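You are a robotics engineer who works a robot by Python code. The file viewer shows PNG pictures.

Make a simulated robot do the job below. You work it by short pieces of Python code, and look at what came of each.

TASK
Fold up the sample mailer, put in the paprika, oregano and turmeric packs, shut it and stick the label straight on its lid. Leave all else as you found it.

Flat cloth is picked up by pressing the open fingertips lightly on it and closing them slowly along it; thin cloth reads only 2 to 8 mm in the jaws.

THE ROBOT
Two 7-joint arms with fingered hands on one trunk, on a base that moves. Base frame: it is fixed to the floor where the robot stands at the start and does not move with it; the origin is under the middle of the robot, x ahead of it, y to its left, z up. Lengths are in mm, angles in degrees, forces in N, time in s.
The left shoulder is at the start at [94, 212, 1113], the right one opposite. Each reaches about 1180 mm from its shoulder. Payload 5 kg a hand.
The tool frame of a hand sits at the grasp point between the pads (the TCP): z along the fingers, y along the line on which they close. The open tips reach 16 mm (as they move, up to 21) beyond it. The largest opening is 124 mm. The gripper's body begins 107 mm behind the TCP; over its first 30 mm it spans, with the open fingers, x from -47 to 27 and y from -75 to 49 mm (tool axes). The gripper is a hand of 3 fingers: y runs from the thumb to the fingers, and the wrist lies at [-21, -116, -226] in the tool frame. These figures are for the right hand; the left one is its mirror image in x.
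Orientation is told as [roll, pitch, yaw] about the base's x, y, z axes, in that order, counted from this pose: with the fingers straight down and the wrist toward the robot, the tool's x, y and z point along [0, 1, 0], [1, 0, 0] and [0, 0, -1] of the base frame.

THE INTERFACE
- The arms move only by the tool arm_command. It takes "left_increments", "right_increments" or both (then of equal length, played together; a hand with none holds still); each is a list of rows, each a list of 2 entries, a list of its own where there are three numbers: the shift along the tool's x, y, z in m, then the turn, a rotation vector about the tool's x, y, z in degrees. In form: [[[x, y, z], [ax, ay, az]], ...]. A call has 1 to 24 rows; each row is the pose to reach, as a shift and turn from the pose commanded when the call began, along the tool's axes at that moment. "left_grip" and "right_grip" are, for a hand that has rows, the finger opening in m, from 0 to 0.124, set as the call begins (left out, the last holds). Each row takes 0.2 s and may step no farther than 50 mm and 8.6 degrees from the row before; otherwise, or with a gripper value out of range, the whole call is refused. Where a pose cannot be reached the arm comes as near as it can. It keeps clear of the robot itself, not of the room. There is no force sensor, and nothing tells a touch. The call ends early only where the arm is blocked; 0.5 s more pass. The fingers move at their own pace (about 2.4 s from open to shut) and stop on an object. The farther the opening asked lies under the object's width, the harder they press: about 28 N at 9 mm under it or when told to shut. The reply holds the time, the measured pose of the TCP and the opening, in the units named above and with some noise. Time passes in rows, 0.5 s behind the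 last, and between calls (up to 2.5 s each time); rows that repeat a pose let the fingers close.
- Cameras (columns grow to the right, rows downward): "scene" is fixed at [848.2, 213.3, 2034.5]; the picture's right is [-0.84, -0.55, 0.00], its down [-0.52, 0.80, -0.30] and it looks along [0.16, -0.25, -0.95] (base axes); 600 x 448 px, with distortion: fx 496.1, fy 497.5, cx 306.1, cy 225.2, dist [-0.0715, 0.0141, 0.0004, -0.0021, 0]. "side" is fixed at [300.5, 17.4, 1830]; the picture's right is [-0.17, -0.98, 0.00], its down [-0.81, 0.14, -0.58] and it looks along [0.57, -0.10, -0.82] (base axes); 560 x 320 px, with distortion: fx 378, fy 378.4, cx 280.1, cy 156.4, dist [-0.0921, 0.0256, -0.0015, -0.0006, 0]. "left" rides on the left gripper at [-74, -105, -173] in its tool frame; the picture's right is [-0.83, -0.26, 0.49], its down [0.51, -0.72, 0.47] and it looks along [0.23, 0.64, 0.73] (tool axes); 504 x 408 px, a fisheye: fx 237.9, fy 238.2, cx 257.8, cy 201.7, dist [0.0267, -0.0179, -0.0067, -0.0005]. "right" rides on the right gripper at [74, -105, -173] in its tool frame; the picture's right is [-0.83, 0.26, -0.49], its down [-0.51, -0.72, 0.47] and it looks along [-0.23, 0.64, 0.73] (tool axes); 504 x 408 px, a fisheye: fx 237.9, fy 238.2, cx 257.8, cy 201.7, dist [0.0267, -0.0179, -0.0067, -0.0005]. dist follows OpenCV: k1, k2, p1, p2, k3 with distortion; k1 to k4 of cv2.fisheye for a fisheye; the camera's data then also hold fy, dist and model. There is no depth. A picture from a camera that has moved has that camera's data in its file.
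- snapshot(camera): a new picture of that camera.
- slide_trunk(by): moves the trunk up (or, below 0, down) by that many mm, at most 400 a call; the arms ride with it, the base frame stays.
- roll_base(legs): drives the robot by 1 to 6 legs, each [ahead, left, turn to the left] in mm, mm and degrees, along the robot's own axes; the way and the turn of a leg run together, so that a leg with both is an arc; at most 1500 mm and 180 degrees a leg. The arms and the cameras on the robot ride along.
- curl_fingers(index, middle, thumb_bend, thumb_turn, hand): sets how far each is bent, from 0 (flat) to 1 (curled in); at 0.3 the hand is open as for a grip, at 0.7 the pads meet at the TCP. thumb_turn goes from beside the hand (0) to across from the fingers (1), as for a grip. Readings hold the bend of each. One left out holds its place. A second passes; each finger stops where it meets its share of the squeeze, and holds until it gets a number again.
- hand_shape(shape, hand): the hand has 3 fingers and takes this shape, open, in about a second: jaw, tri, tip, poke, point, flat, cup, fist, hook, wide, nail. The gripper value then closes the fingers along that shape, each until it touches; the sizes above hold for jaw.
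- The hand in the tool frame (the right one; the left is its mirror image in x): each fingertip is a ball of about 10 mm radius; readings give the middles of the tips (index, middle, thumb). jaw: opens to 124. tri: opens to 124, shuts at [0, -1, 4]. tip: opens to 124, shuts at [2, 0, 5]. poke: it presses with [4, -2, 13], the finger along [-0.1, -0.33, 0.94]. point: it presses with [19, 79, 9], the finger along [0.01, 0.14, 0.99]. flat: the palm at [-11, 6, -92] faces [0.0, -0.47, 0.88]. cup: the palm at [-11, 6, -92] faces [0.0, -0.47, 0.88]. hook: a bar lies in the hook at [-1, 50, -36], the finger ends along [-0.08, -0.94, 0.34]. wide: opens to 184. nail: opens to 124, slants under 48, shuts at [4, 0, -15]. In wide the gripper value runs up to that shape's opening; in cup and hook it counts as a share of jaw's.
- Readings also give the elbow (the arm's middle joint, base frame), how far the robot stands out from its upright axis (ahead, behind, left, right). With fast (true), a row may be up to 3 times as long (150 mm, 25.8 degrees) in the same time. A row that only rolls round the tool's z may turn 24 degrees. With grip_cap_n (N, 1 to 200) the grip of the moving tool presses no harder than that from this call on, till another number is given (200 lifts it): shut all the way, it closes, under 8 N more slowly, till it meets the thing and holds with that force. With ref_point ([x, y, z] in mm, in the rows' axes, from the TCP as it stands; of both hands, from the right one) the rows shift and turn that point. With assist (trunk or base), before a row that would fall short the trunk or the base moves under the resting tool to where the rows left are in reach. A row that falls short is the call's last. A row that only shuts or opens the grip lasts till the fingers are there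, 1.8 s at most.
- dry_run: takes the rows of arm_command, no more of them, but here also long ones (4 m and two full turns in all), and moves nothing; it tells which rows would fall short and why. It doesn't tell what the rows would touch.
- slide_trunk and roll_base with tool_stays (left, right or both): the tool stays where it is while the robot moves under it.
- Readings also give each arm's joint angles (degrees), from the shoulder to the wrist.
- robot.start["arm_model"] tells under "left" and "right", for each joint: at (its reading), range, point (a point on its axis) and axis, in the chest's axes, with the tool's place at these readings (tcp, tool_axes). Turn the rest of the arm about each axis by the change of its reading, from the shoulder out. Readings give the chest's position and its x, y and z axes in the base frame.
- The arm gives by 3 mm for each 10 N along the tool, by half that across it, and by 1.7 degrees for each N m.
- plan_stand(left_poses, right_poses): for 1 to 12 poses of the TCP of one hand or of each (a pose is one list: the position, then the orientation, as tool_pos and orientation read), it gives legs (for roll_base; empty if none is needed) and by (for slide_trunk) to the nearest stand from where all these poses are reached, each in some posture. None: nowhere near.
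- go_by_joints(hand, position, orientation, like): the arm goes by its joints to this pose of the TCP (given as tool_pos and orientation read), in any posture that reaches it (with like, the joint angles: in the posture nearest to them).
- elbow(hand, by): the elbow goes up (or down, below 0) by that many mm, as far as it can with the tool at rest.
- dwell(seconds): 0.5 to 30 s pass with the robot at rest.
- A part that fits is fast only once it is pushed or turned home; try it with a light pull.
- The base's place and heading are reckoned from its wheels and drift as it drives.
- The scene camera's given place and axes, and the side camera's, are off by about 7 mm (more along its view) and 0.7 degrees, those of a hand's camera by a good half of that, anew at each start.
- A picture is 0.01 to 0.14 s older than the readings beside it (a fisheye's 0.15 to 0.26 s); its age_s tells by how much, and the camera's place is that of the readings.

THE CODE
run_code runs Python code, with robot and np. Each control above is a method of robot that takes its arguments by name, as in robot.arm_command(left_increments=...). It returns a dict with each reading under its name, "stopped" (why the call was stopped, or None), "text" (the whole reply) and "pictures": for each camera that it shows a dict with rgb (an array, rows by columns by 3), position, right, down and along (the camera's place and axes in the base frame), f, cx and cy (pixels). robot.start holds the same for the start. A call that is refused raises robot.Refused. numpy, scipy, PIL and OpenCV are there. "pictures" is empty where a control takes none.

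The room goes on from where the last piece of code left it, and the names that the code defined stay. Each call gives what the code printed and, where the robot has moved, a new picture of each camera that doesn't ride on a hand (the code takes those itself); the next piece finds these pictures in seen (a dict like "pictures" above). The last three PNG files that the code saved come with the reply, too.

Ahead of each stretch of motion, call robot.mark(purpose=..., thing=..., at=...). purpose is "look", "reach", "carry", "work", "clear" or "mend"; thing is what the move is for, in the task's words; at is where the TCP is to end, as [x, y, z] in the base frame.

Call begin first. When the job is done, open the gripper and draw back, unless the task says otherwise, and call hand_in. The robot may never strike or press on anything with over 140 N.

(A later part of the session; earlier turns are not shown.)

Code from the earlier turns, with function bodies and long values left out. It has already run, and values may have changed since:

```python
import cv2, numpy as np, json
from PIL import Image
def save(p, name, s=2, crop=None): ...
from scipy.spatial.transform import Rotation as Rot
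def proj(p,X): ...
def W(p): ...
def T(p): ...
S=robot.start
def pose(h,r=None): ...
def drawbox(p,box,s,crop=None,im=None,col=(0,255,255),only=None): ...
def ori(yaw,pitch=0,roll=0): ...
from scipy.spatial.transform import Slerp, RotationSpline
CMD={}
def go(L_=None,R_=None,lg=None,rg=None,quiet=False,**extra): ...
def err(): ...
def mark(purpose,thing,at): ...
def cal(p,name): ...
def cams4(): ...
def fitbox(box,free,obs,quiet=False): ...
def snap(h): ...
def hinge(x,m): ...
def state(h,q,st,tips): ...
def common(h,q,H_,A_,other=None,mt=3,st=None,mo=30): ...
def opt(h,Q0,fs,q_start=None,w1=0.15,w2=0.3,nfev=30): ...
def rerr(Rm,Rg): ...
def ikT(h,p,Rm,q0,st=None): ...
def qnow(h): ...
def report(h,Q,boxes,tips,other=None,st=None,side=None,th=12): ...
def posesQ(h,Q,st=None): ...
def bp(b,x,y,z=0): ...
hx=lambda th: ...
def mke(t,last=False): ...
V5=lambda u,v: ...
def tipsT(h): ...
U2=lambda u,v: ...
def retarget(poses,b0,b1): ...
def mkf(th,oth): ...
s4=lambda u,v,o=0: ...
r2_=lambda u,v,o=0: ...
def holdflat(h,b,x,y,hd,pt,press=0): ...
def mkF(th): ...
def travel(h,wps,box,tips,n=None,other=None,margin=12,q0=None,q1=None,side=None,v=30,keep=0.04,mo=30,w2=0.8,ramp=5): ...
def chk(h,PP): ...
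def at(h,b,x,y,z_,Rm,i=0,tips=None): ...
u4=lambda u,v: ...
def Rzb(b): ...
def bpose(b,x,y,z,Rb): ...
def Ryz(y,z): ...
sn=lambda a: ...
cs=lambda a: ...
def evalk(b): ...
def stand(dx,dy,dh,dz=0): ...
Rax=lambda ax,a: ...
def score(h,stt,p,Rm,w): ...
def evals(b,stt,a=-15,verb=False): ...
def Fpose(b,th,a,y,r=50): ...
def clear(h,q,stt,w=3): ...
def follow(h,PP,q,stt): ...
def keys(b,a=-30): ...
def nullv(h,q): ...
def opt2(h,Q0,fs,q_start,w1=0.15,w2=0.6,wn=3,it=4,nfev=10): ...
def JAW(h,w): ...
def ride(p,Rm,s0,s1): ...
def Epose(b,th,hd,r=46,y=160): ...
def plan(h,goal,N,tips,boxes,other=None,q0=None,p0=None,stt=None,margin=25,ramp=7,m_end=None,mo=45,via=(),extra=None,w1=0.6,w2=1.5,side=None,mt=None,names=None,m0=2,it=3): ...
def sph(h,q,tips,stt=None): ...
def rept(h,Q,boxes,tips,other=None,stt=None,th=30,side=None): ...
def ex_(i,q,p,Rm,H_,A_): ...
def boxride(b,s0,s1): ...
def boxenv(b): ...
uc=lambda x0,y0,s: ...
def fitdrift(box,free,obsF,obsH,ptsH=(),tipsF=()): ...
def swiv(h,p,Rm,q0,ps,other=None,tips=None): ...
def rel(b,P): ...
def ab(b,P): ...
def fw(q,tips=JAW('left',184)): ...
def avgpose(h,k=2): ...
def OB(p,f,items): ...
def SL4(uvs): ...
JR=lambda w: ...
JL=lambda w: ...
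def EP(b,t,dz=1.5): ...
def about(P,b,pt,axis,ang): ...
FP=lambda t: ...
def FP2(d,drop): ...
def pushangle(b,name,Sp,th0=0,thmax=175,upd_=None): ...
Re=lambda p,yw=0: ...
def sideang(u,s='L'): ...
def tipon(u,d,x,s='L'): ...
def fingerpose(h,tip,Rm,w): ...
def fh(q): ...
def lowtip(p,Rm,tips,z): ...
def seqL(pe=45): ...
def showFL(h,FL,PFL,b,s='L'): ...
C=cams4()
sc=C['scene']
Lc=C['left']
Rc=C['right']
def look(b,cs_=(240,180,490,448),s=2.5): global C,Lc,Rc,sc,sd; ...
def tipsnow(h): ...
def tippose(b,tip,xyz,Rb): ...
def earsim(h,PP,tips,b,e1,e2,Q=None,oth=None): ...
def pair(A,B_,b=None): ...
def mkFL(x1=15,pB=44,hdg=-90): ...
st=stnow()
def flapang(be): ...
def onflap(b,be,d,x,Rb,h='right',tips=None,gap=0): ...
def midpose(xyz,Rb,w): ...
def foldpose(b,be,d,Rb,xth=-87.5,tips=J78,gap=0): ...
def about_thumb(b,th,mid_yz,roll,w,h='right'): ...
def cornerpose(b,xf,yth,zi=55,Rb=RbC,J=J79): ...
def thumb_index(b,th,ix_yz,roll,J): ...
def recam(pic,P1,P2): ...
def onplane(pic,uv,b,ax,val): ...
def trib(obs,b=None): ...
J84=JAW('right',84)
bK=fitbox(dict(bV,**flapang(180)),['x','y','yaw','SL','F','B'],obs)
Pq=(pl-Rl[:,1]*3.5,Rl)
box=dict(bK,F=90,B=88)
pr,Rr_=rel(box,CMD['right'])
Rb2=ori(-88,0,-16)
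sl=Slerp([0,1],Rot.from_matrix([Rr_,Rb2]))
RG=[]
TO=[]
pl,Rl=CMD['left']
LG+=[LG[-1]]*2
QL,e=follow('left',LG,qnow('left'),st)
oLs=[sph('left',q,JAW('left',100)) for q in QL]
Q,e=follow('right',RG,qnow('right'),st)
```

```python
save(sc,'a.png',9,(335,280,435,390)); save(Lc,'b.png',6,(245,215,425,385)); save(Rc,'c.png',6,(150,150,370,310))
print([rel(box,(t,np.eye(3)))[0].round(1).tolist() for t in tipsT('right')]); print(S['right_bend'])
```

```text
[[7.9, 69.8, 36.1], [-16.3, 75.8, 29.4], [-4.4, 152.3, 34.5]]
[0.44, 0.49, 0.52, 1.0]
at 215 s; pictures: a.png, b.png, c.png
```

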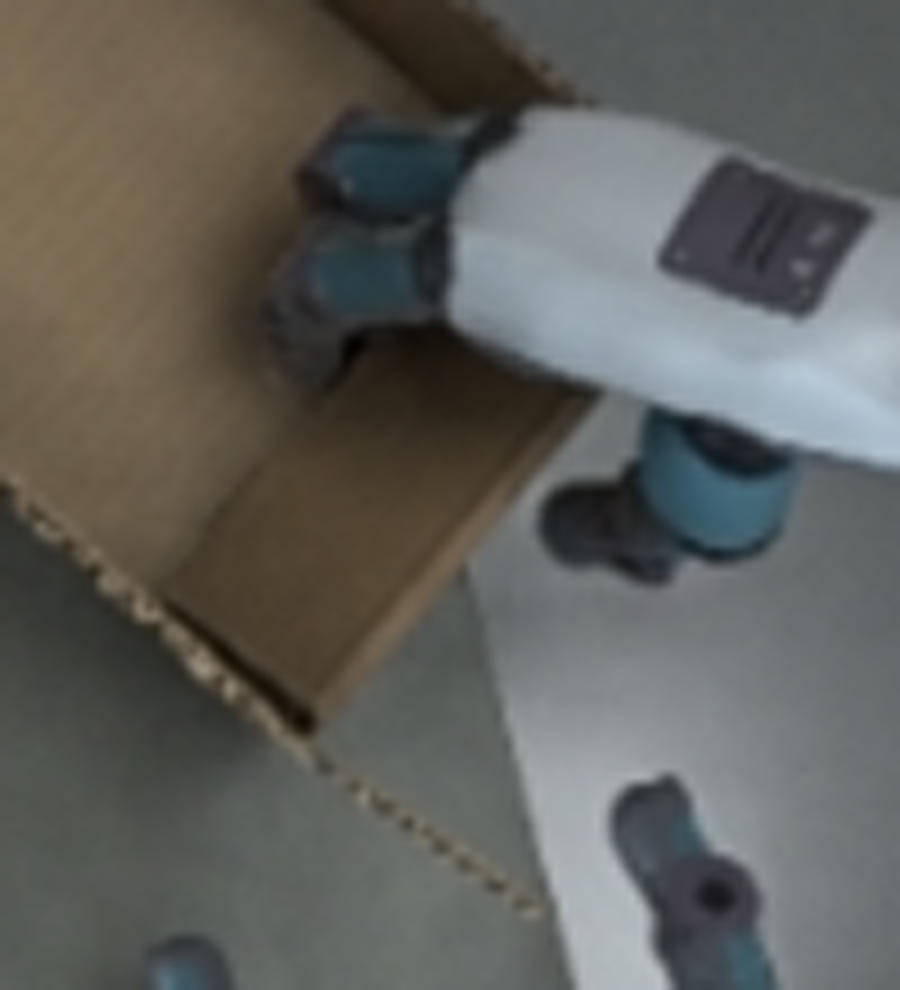

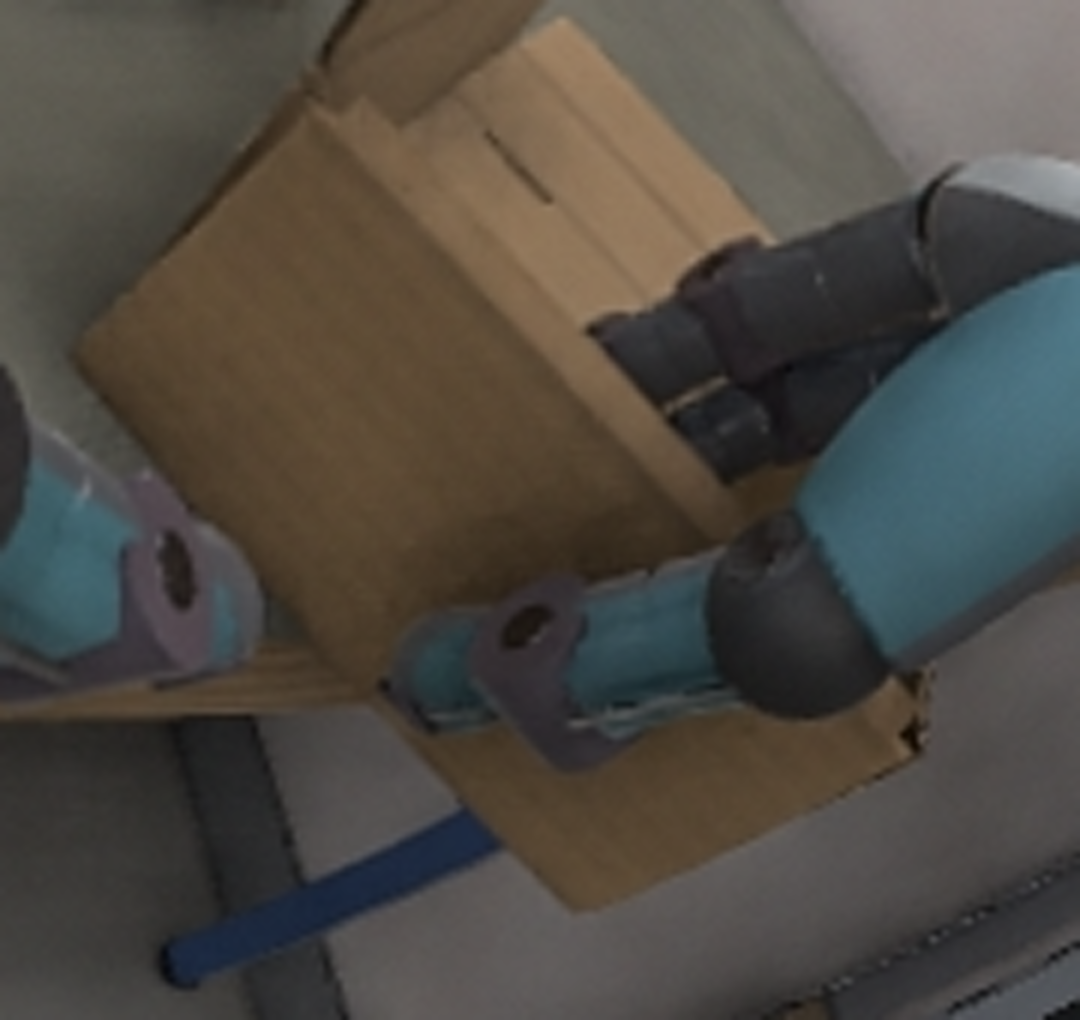

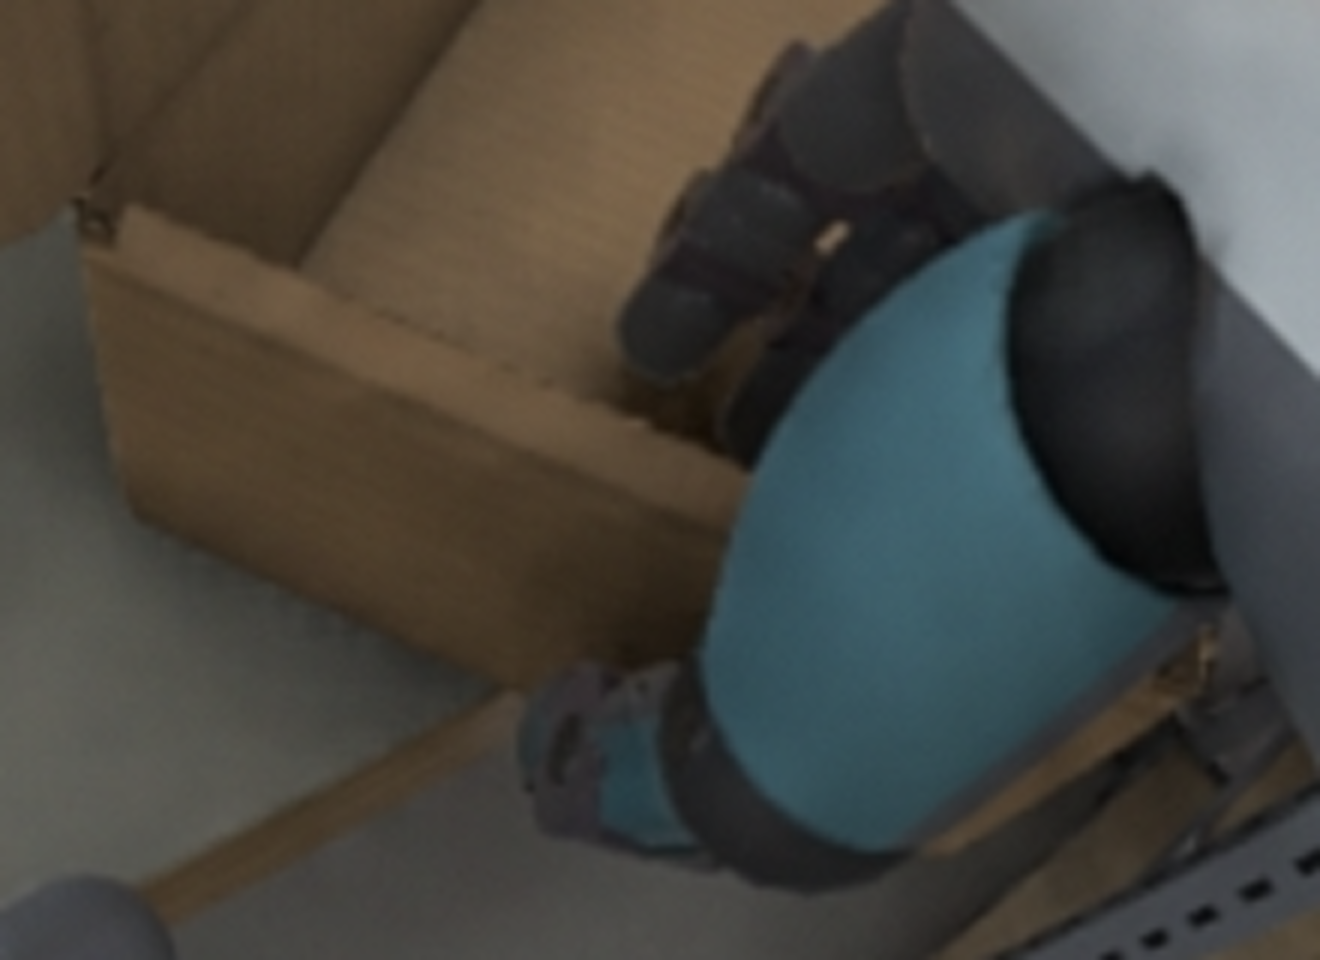

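```python
print(box)
look(box,(220,180,470,448))
```

```text
{'c': (np.float64(-187.399618638003), np.float64(326.8435265182143)), 'yaw': 34.2338617294095, 'B': 88, 'lid': 1, 'F': 90, 'dL': 8.471008318278379, 'eBL': 90, 'eFL': 90, 'z': 1.5, 'SL': 90, 'TL': 68, 'IL': 112}
at 215 s; pictures: a.png, b.png, c.png
```

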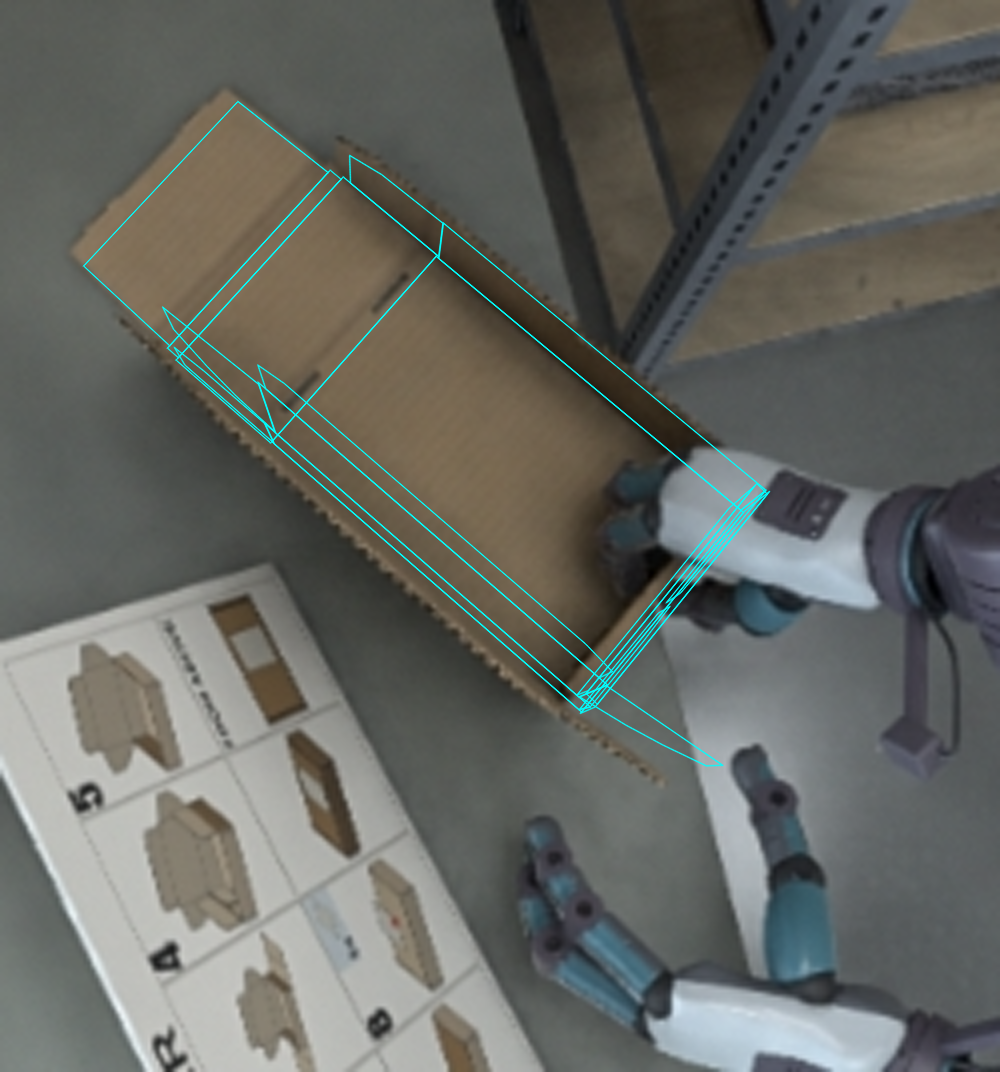

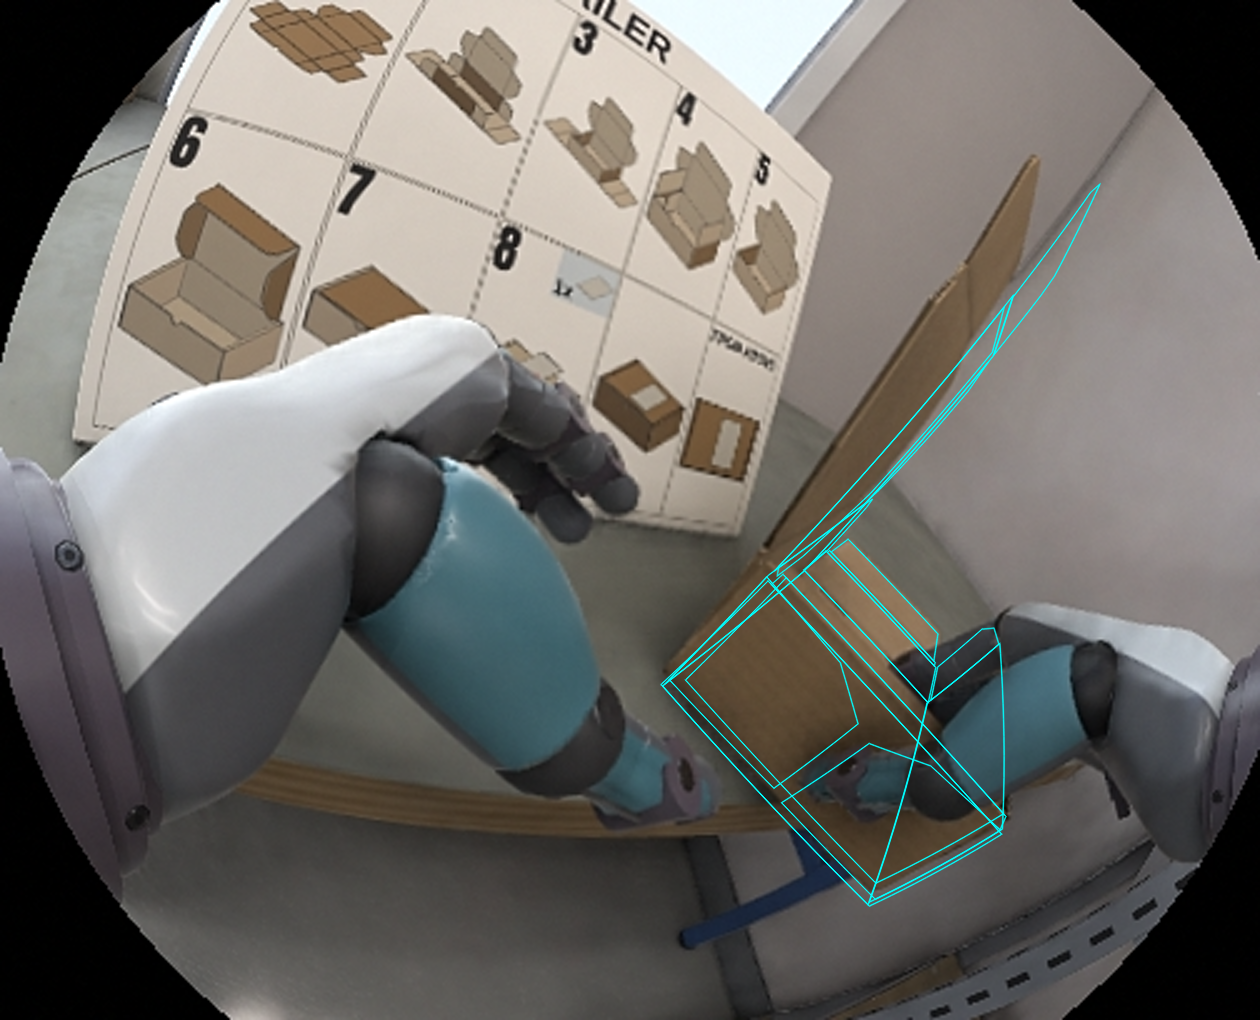

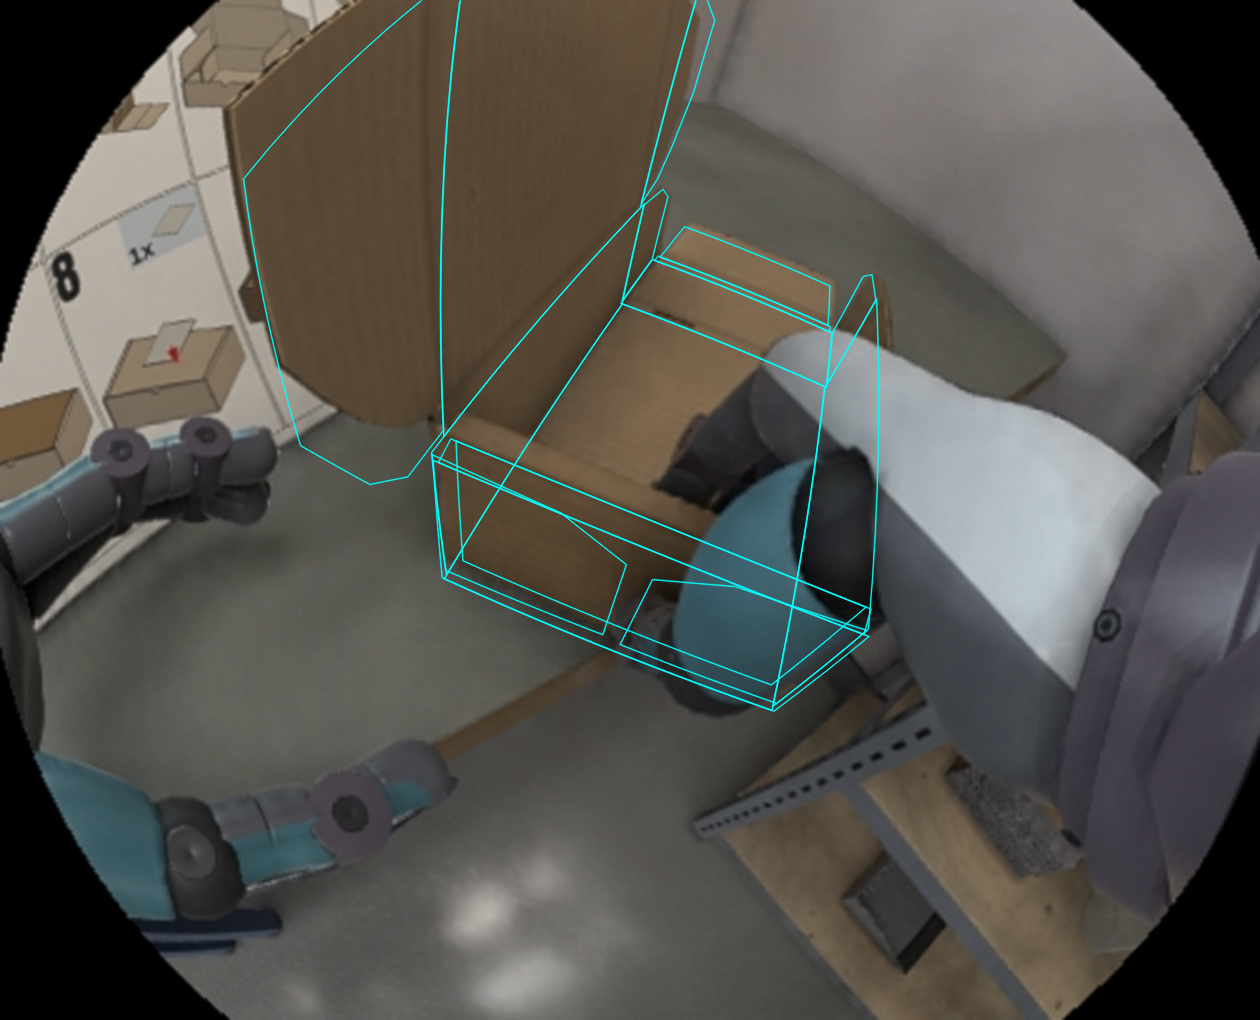

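```python
save(Lc,'a.png',7,(250,200,430,380)); save(Rc,'b.png',7,(160,130,340,300)); save(sc,'c.png',10,(345,275,445,375))
print(rel(box,pose('right'))[0], rel(box,CMD['right'])[0]); err()
```

```text
[ -4.44070161 118.89216067  38.3       ] [ -4.58616098 117.11698671  34.58564946]
  left meas-cmd [ 1.8 -1.6 -0.4] [ 0.  -0.1  0.2] tips [[-10, 59, 4], [15, 59, 5], [0, -61, 2]]
  right meas-cmd [-0.9  1.5  3.7] [ 0.  -0.4 -0.1] tips [[10, 50, 5], [-15, 43, 5], [0, -33, 4]]
at 215 s; pictures: a.png, b.png, c.png
```

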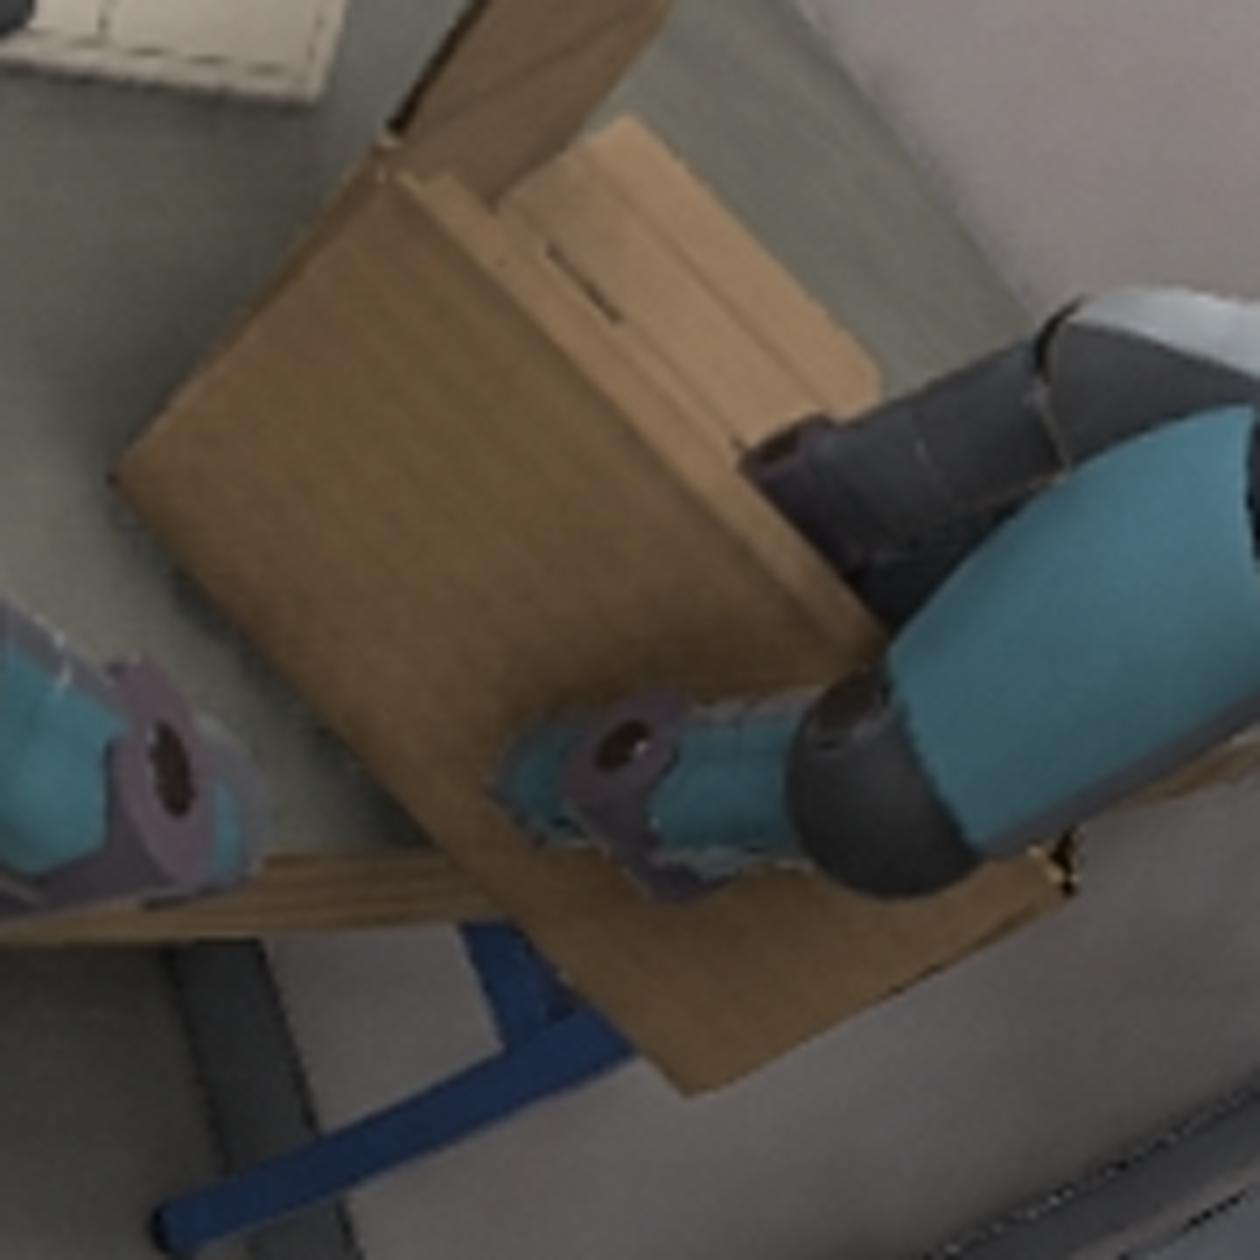

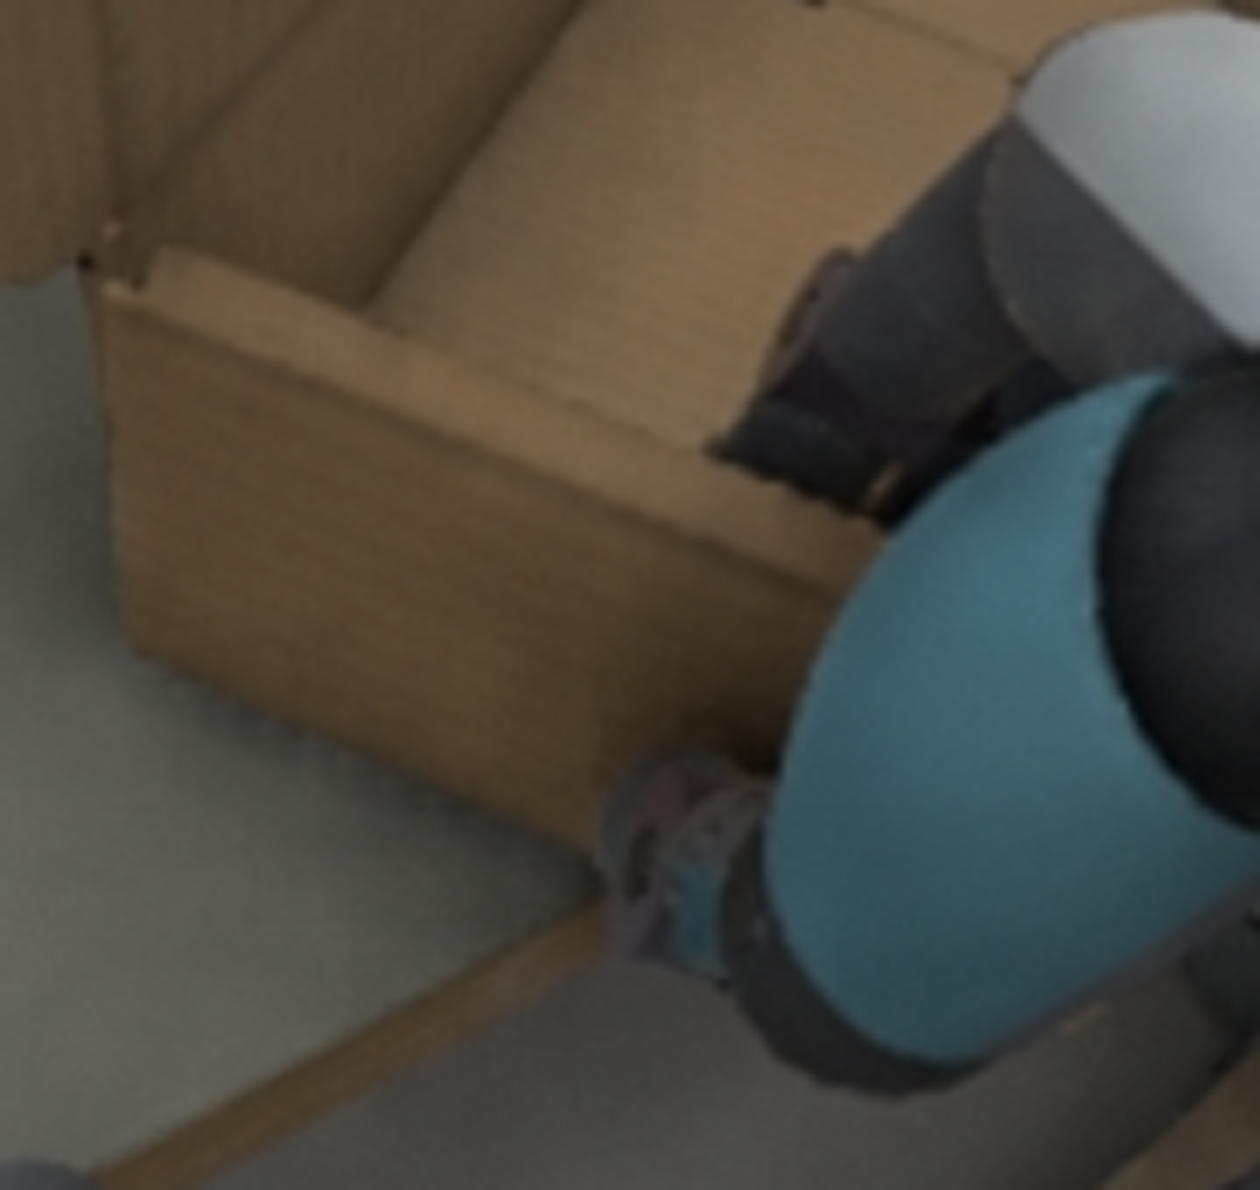

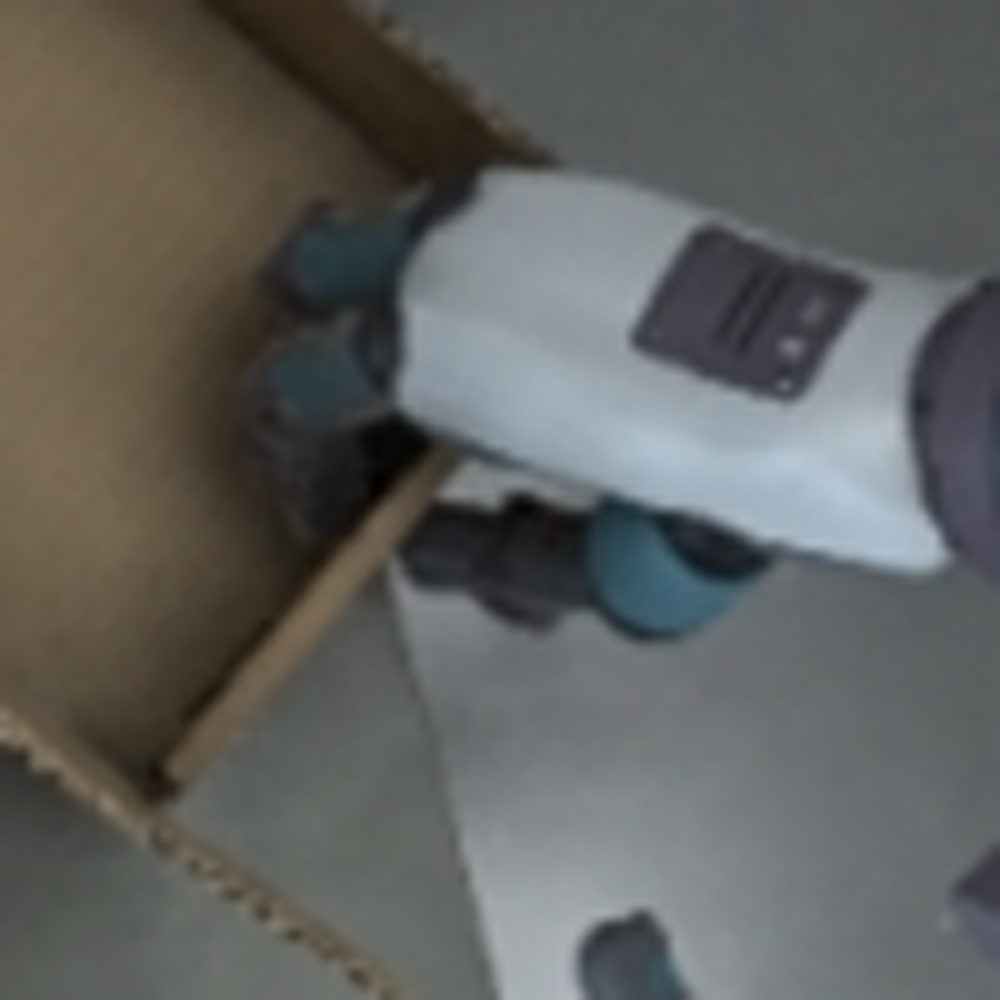

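```python
def avgsnap(n,k=6):
    ps=[cal(snap(n),n) for i in range(k)]; q=dict(ps[0]); q['rgb']=np.mean([p['rgb'].astype(float) for p in ps],0); return q
def enh(p,name,s,crop,lo=2,hi=90,b=None,only=None):
    x0,y0,x1,y1=crop; im=np.array(p['rgb'],np.float32)[y0:y1,x0:x1]
    g=im.mean(2); a,c=np.percentile(g,[lo,hi]); im=np.clip((im-a*0.8)/(c-a*0.8),0,1.2)/1.2
    im=cv2.resize((im**0.8*255).astype(np.float32),None,fx=s,fy=s,interpolation=cv2.INTER_CUBIC); im=np.clip(im,0,255).astype(np.uint8)
    if b is not None: im=drawbox(p,b,s,crop,im=np.ascontiguousarray(im),only=only)
    Image.fromarray(im).save(name)
A=avgsnap('scene'); enh(A,'a.png',11,(325,270,415,365),2,70)
A2=avgsnap('side'); save(A2['rgb'].astype(np.uint8),'b.png',2)
print(proj(A2,W(bp(box,0,120,40))))
```

```text
[[248.45916409 214.97200019]]
at 215 s; pictures: a.png, b.png
```

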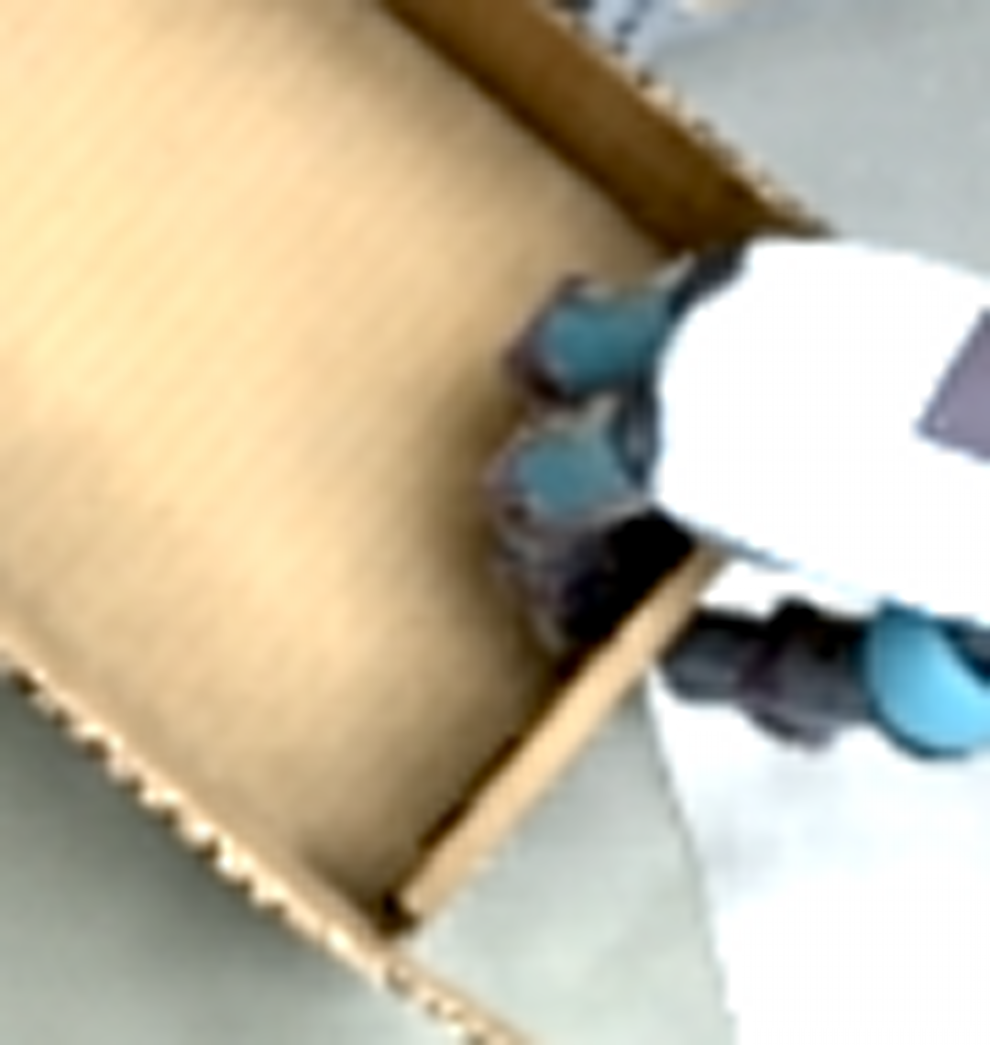

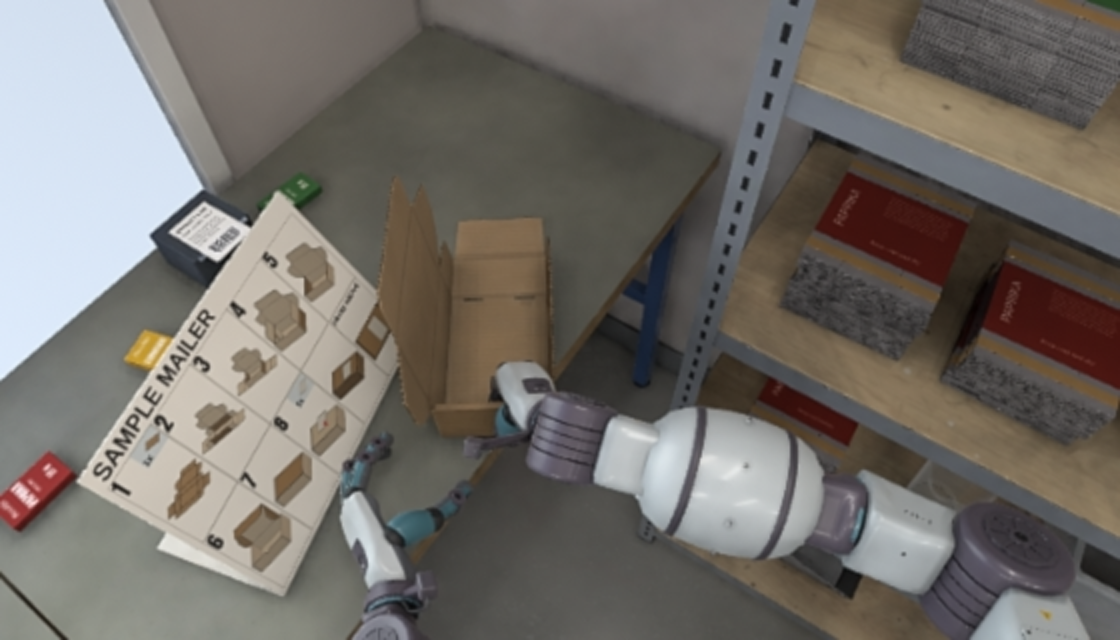

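```python
for n,p in C.items(): print(n,rel(box,(T(np.array(p['position'])),np.eye(3)))[0].round())
b1=dict(box,c=tuple(bp(box,0,3)[:2]),SL=84,TL=60,IL=90,F=85,B=85)
enh(A,'a.png',11,(325,270,415,365),2,70,b1,['SL','TL','IL','base'])
enh(A,'b.png',11,(325,270,415,365),10,45)
enh(A2,'c.png',14,(205,160,285,230),10,75)
```

```text
scene [ 195.   60. 1181.]
side [-69. 571. 972.]
left [ 63. 345. 179.]
right [  7. 229. 229.]
at 215 s; pictures: a.png, b.png, c.png
```

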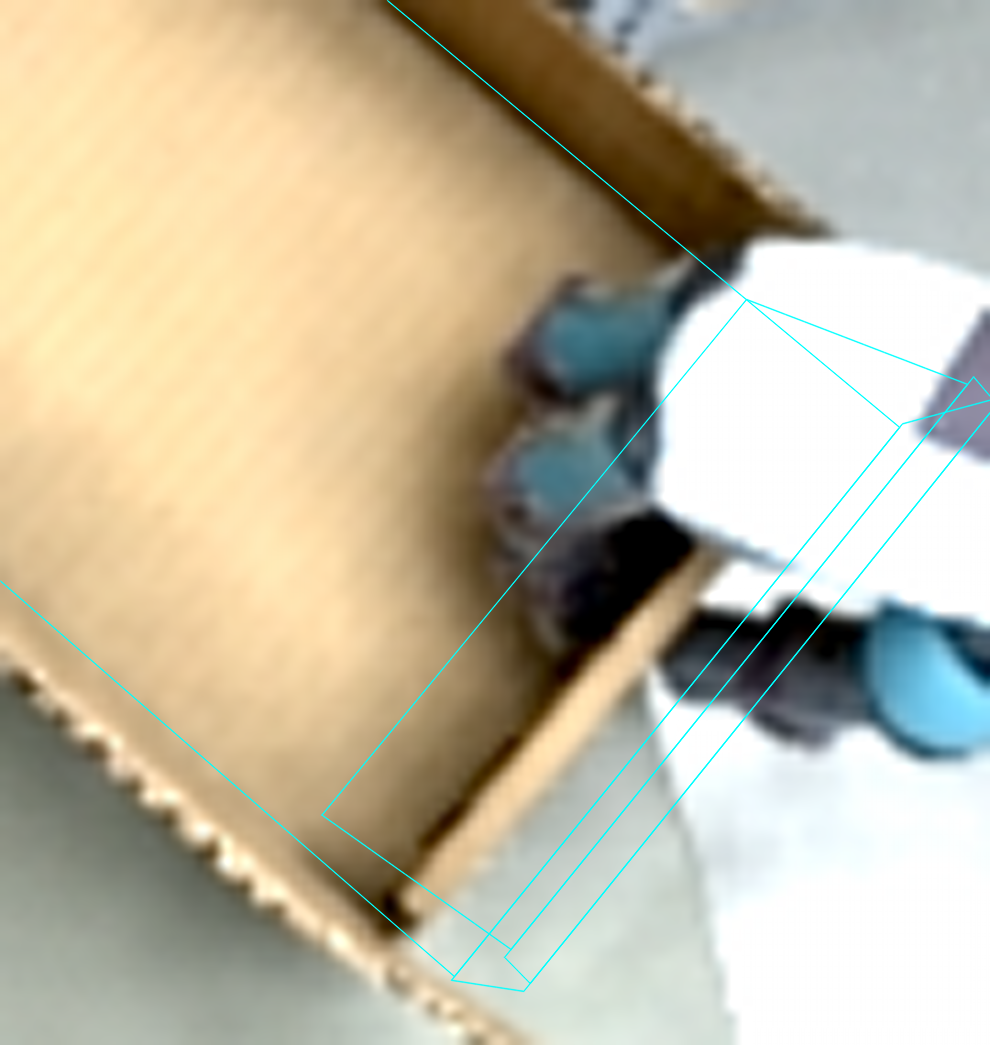

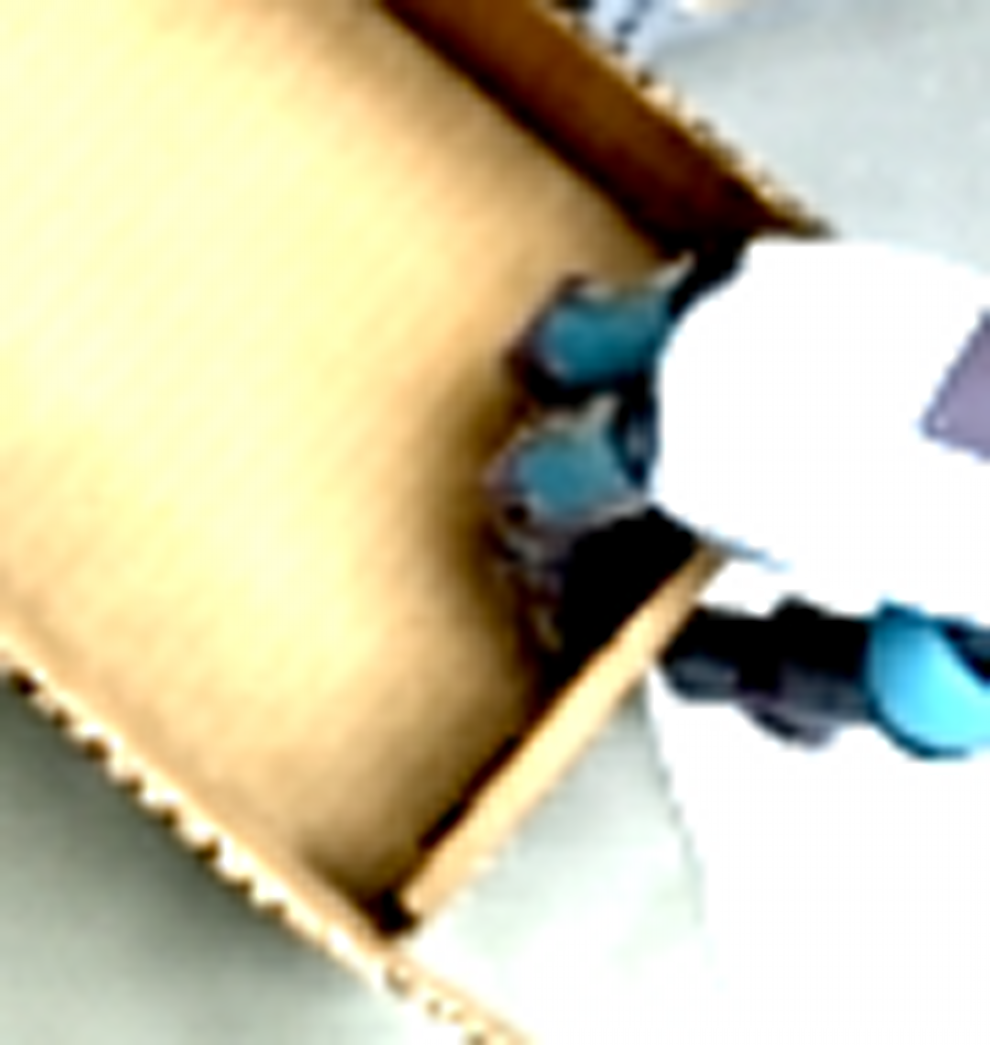

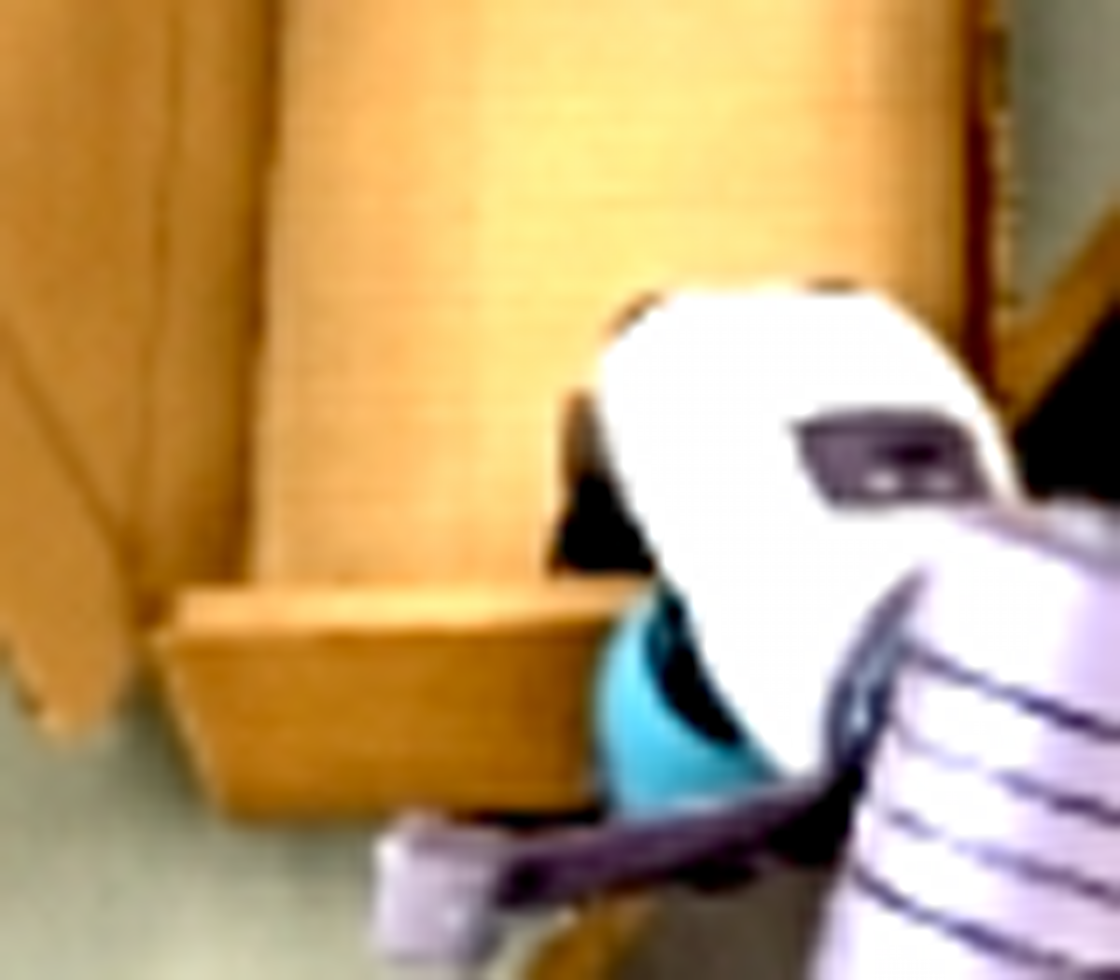

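```python
t,r=tipsnow('right'); print(r['text']); print([k for k in r])
print([rel(box,(x,np.eye(3)))[0].round(1) for x in t])
r2=robot.snapshot(camera='left'); print(r2['text'])
```

```text
every row is in reach
right fingertips at the last pose, as now bent (base frame): [[789.0, 25.0, 887.0], [785.0, 2.0, 881.0], [762.0, 21.0, 890.0]]
['stopped', 'text', 'every row is in reach', 'right fingertips at the last pose, as now bent (base frame)', 'pictures']
[array([ 3.2, 92.9, 35. ]), array([-20.1,  93.8,  29. ]), array([ -4.4, 119.1,  38. ])]
taken
at 215 s; pictures: scene, side
```

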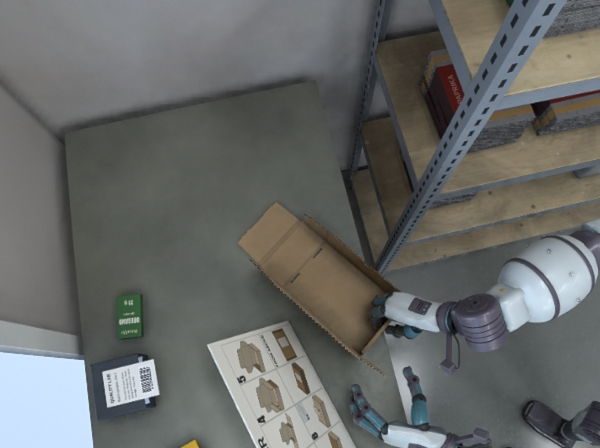

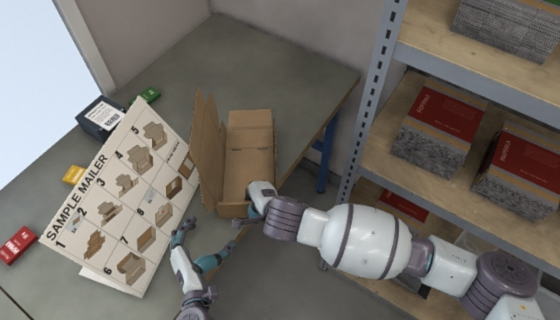

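```python
C=cams4(); sc,Lc,Rc,sd=C['scene'],C['left'],C['right'],C['side']
Lm=avgsnap('left',4); Rm_=avgsnap('right',4)
obs=OB(Lm,uc(250,200,7),[('base',(77,121,-1.2),(118,478)),('SL',(77,197,-1.2),(385,172)),('base',(-77,121,-1.2),(693,1097)),('SL',(-77,197,-1.2),(1068,895))])
obs+=OB(Rm_,uc(160,130,7),[('base',(77,121,-1.2),(133,650)),('SL',(77,197,-1.2),(100,292))])
obs+=OB(sc,uc(220,180,4),[('IR',(-71,-280,1),(228,88)),('IR',(71,-280,1),(72,252))])
b2=fitbox(box,['x','y','yaw','SL'],obs)
b3=fitbox(box,['x','y','yaw','SL','rx','ry','z'],obs)
enh(Lm,'a.png',7,(250,200,430,380),2,95,b2,['SL','TL','base','F','B'])
enh(Lm,'b.png',16,(375,295,425,365),2,95)
enh(Rm_,'c.png',16,(160,150,230,210),2,95)
```

```text
{'c': (-179.7, 319.1), 'yaw': 33.3, 'B': 88.0, 'lid': 1.0, 'F': 90.0, 'dL': 8.5, 'eBL': 90.0, 'eFL': 90.0, 'z': 1.5, 'SL': 89.5, 'TL': 68.0, 'IL': 112.0} res [[-0.9, 0.0], [2.6, 2.6], [-2.5, -0.5], [-3.9, -0.6], [-0.7, -0.5], [0.8, 2.5], [0.0, -0.0], [-0.2, -0.6]]
{'c': (-181.2, 320.4), 'yaw': 33.5, 'B': 88.0, 'lid': 1.0, 'F': 90.0, 'dL': 8.5, 'eBL': 90.0, 'eFL': 90.0, 'z': 4.9, 'SL': 90.0, 'TL': 68.0, 'IL': 112.0, 'rx': 0.1, 'ry': 0.6} res [[-0.0, -0.2], [3.9, 1.1], [0.2, -0.6], [-0.7, -2.2], [-1.1, -0.2], [-0.0, 1.2], [0.4, -0.0], [0.3, -0.2]]
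at 215 s; pictures: a.png, b.png, c.png
```

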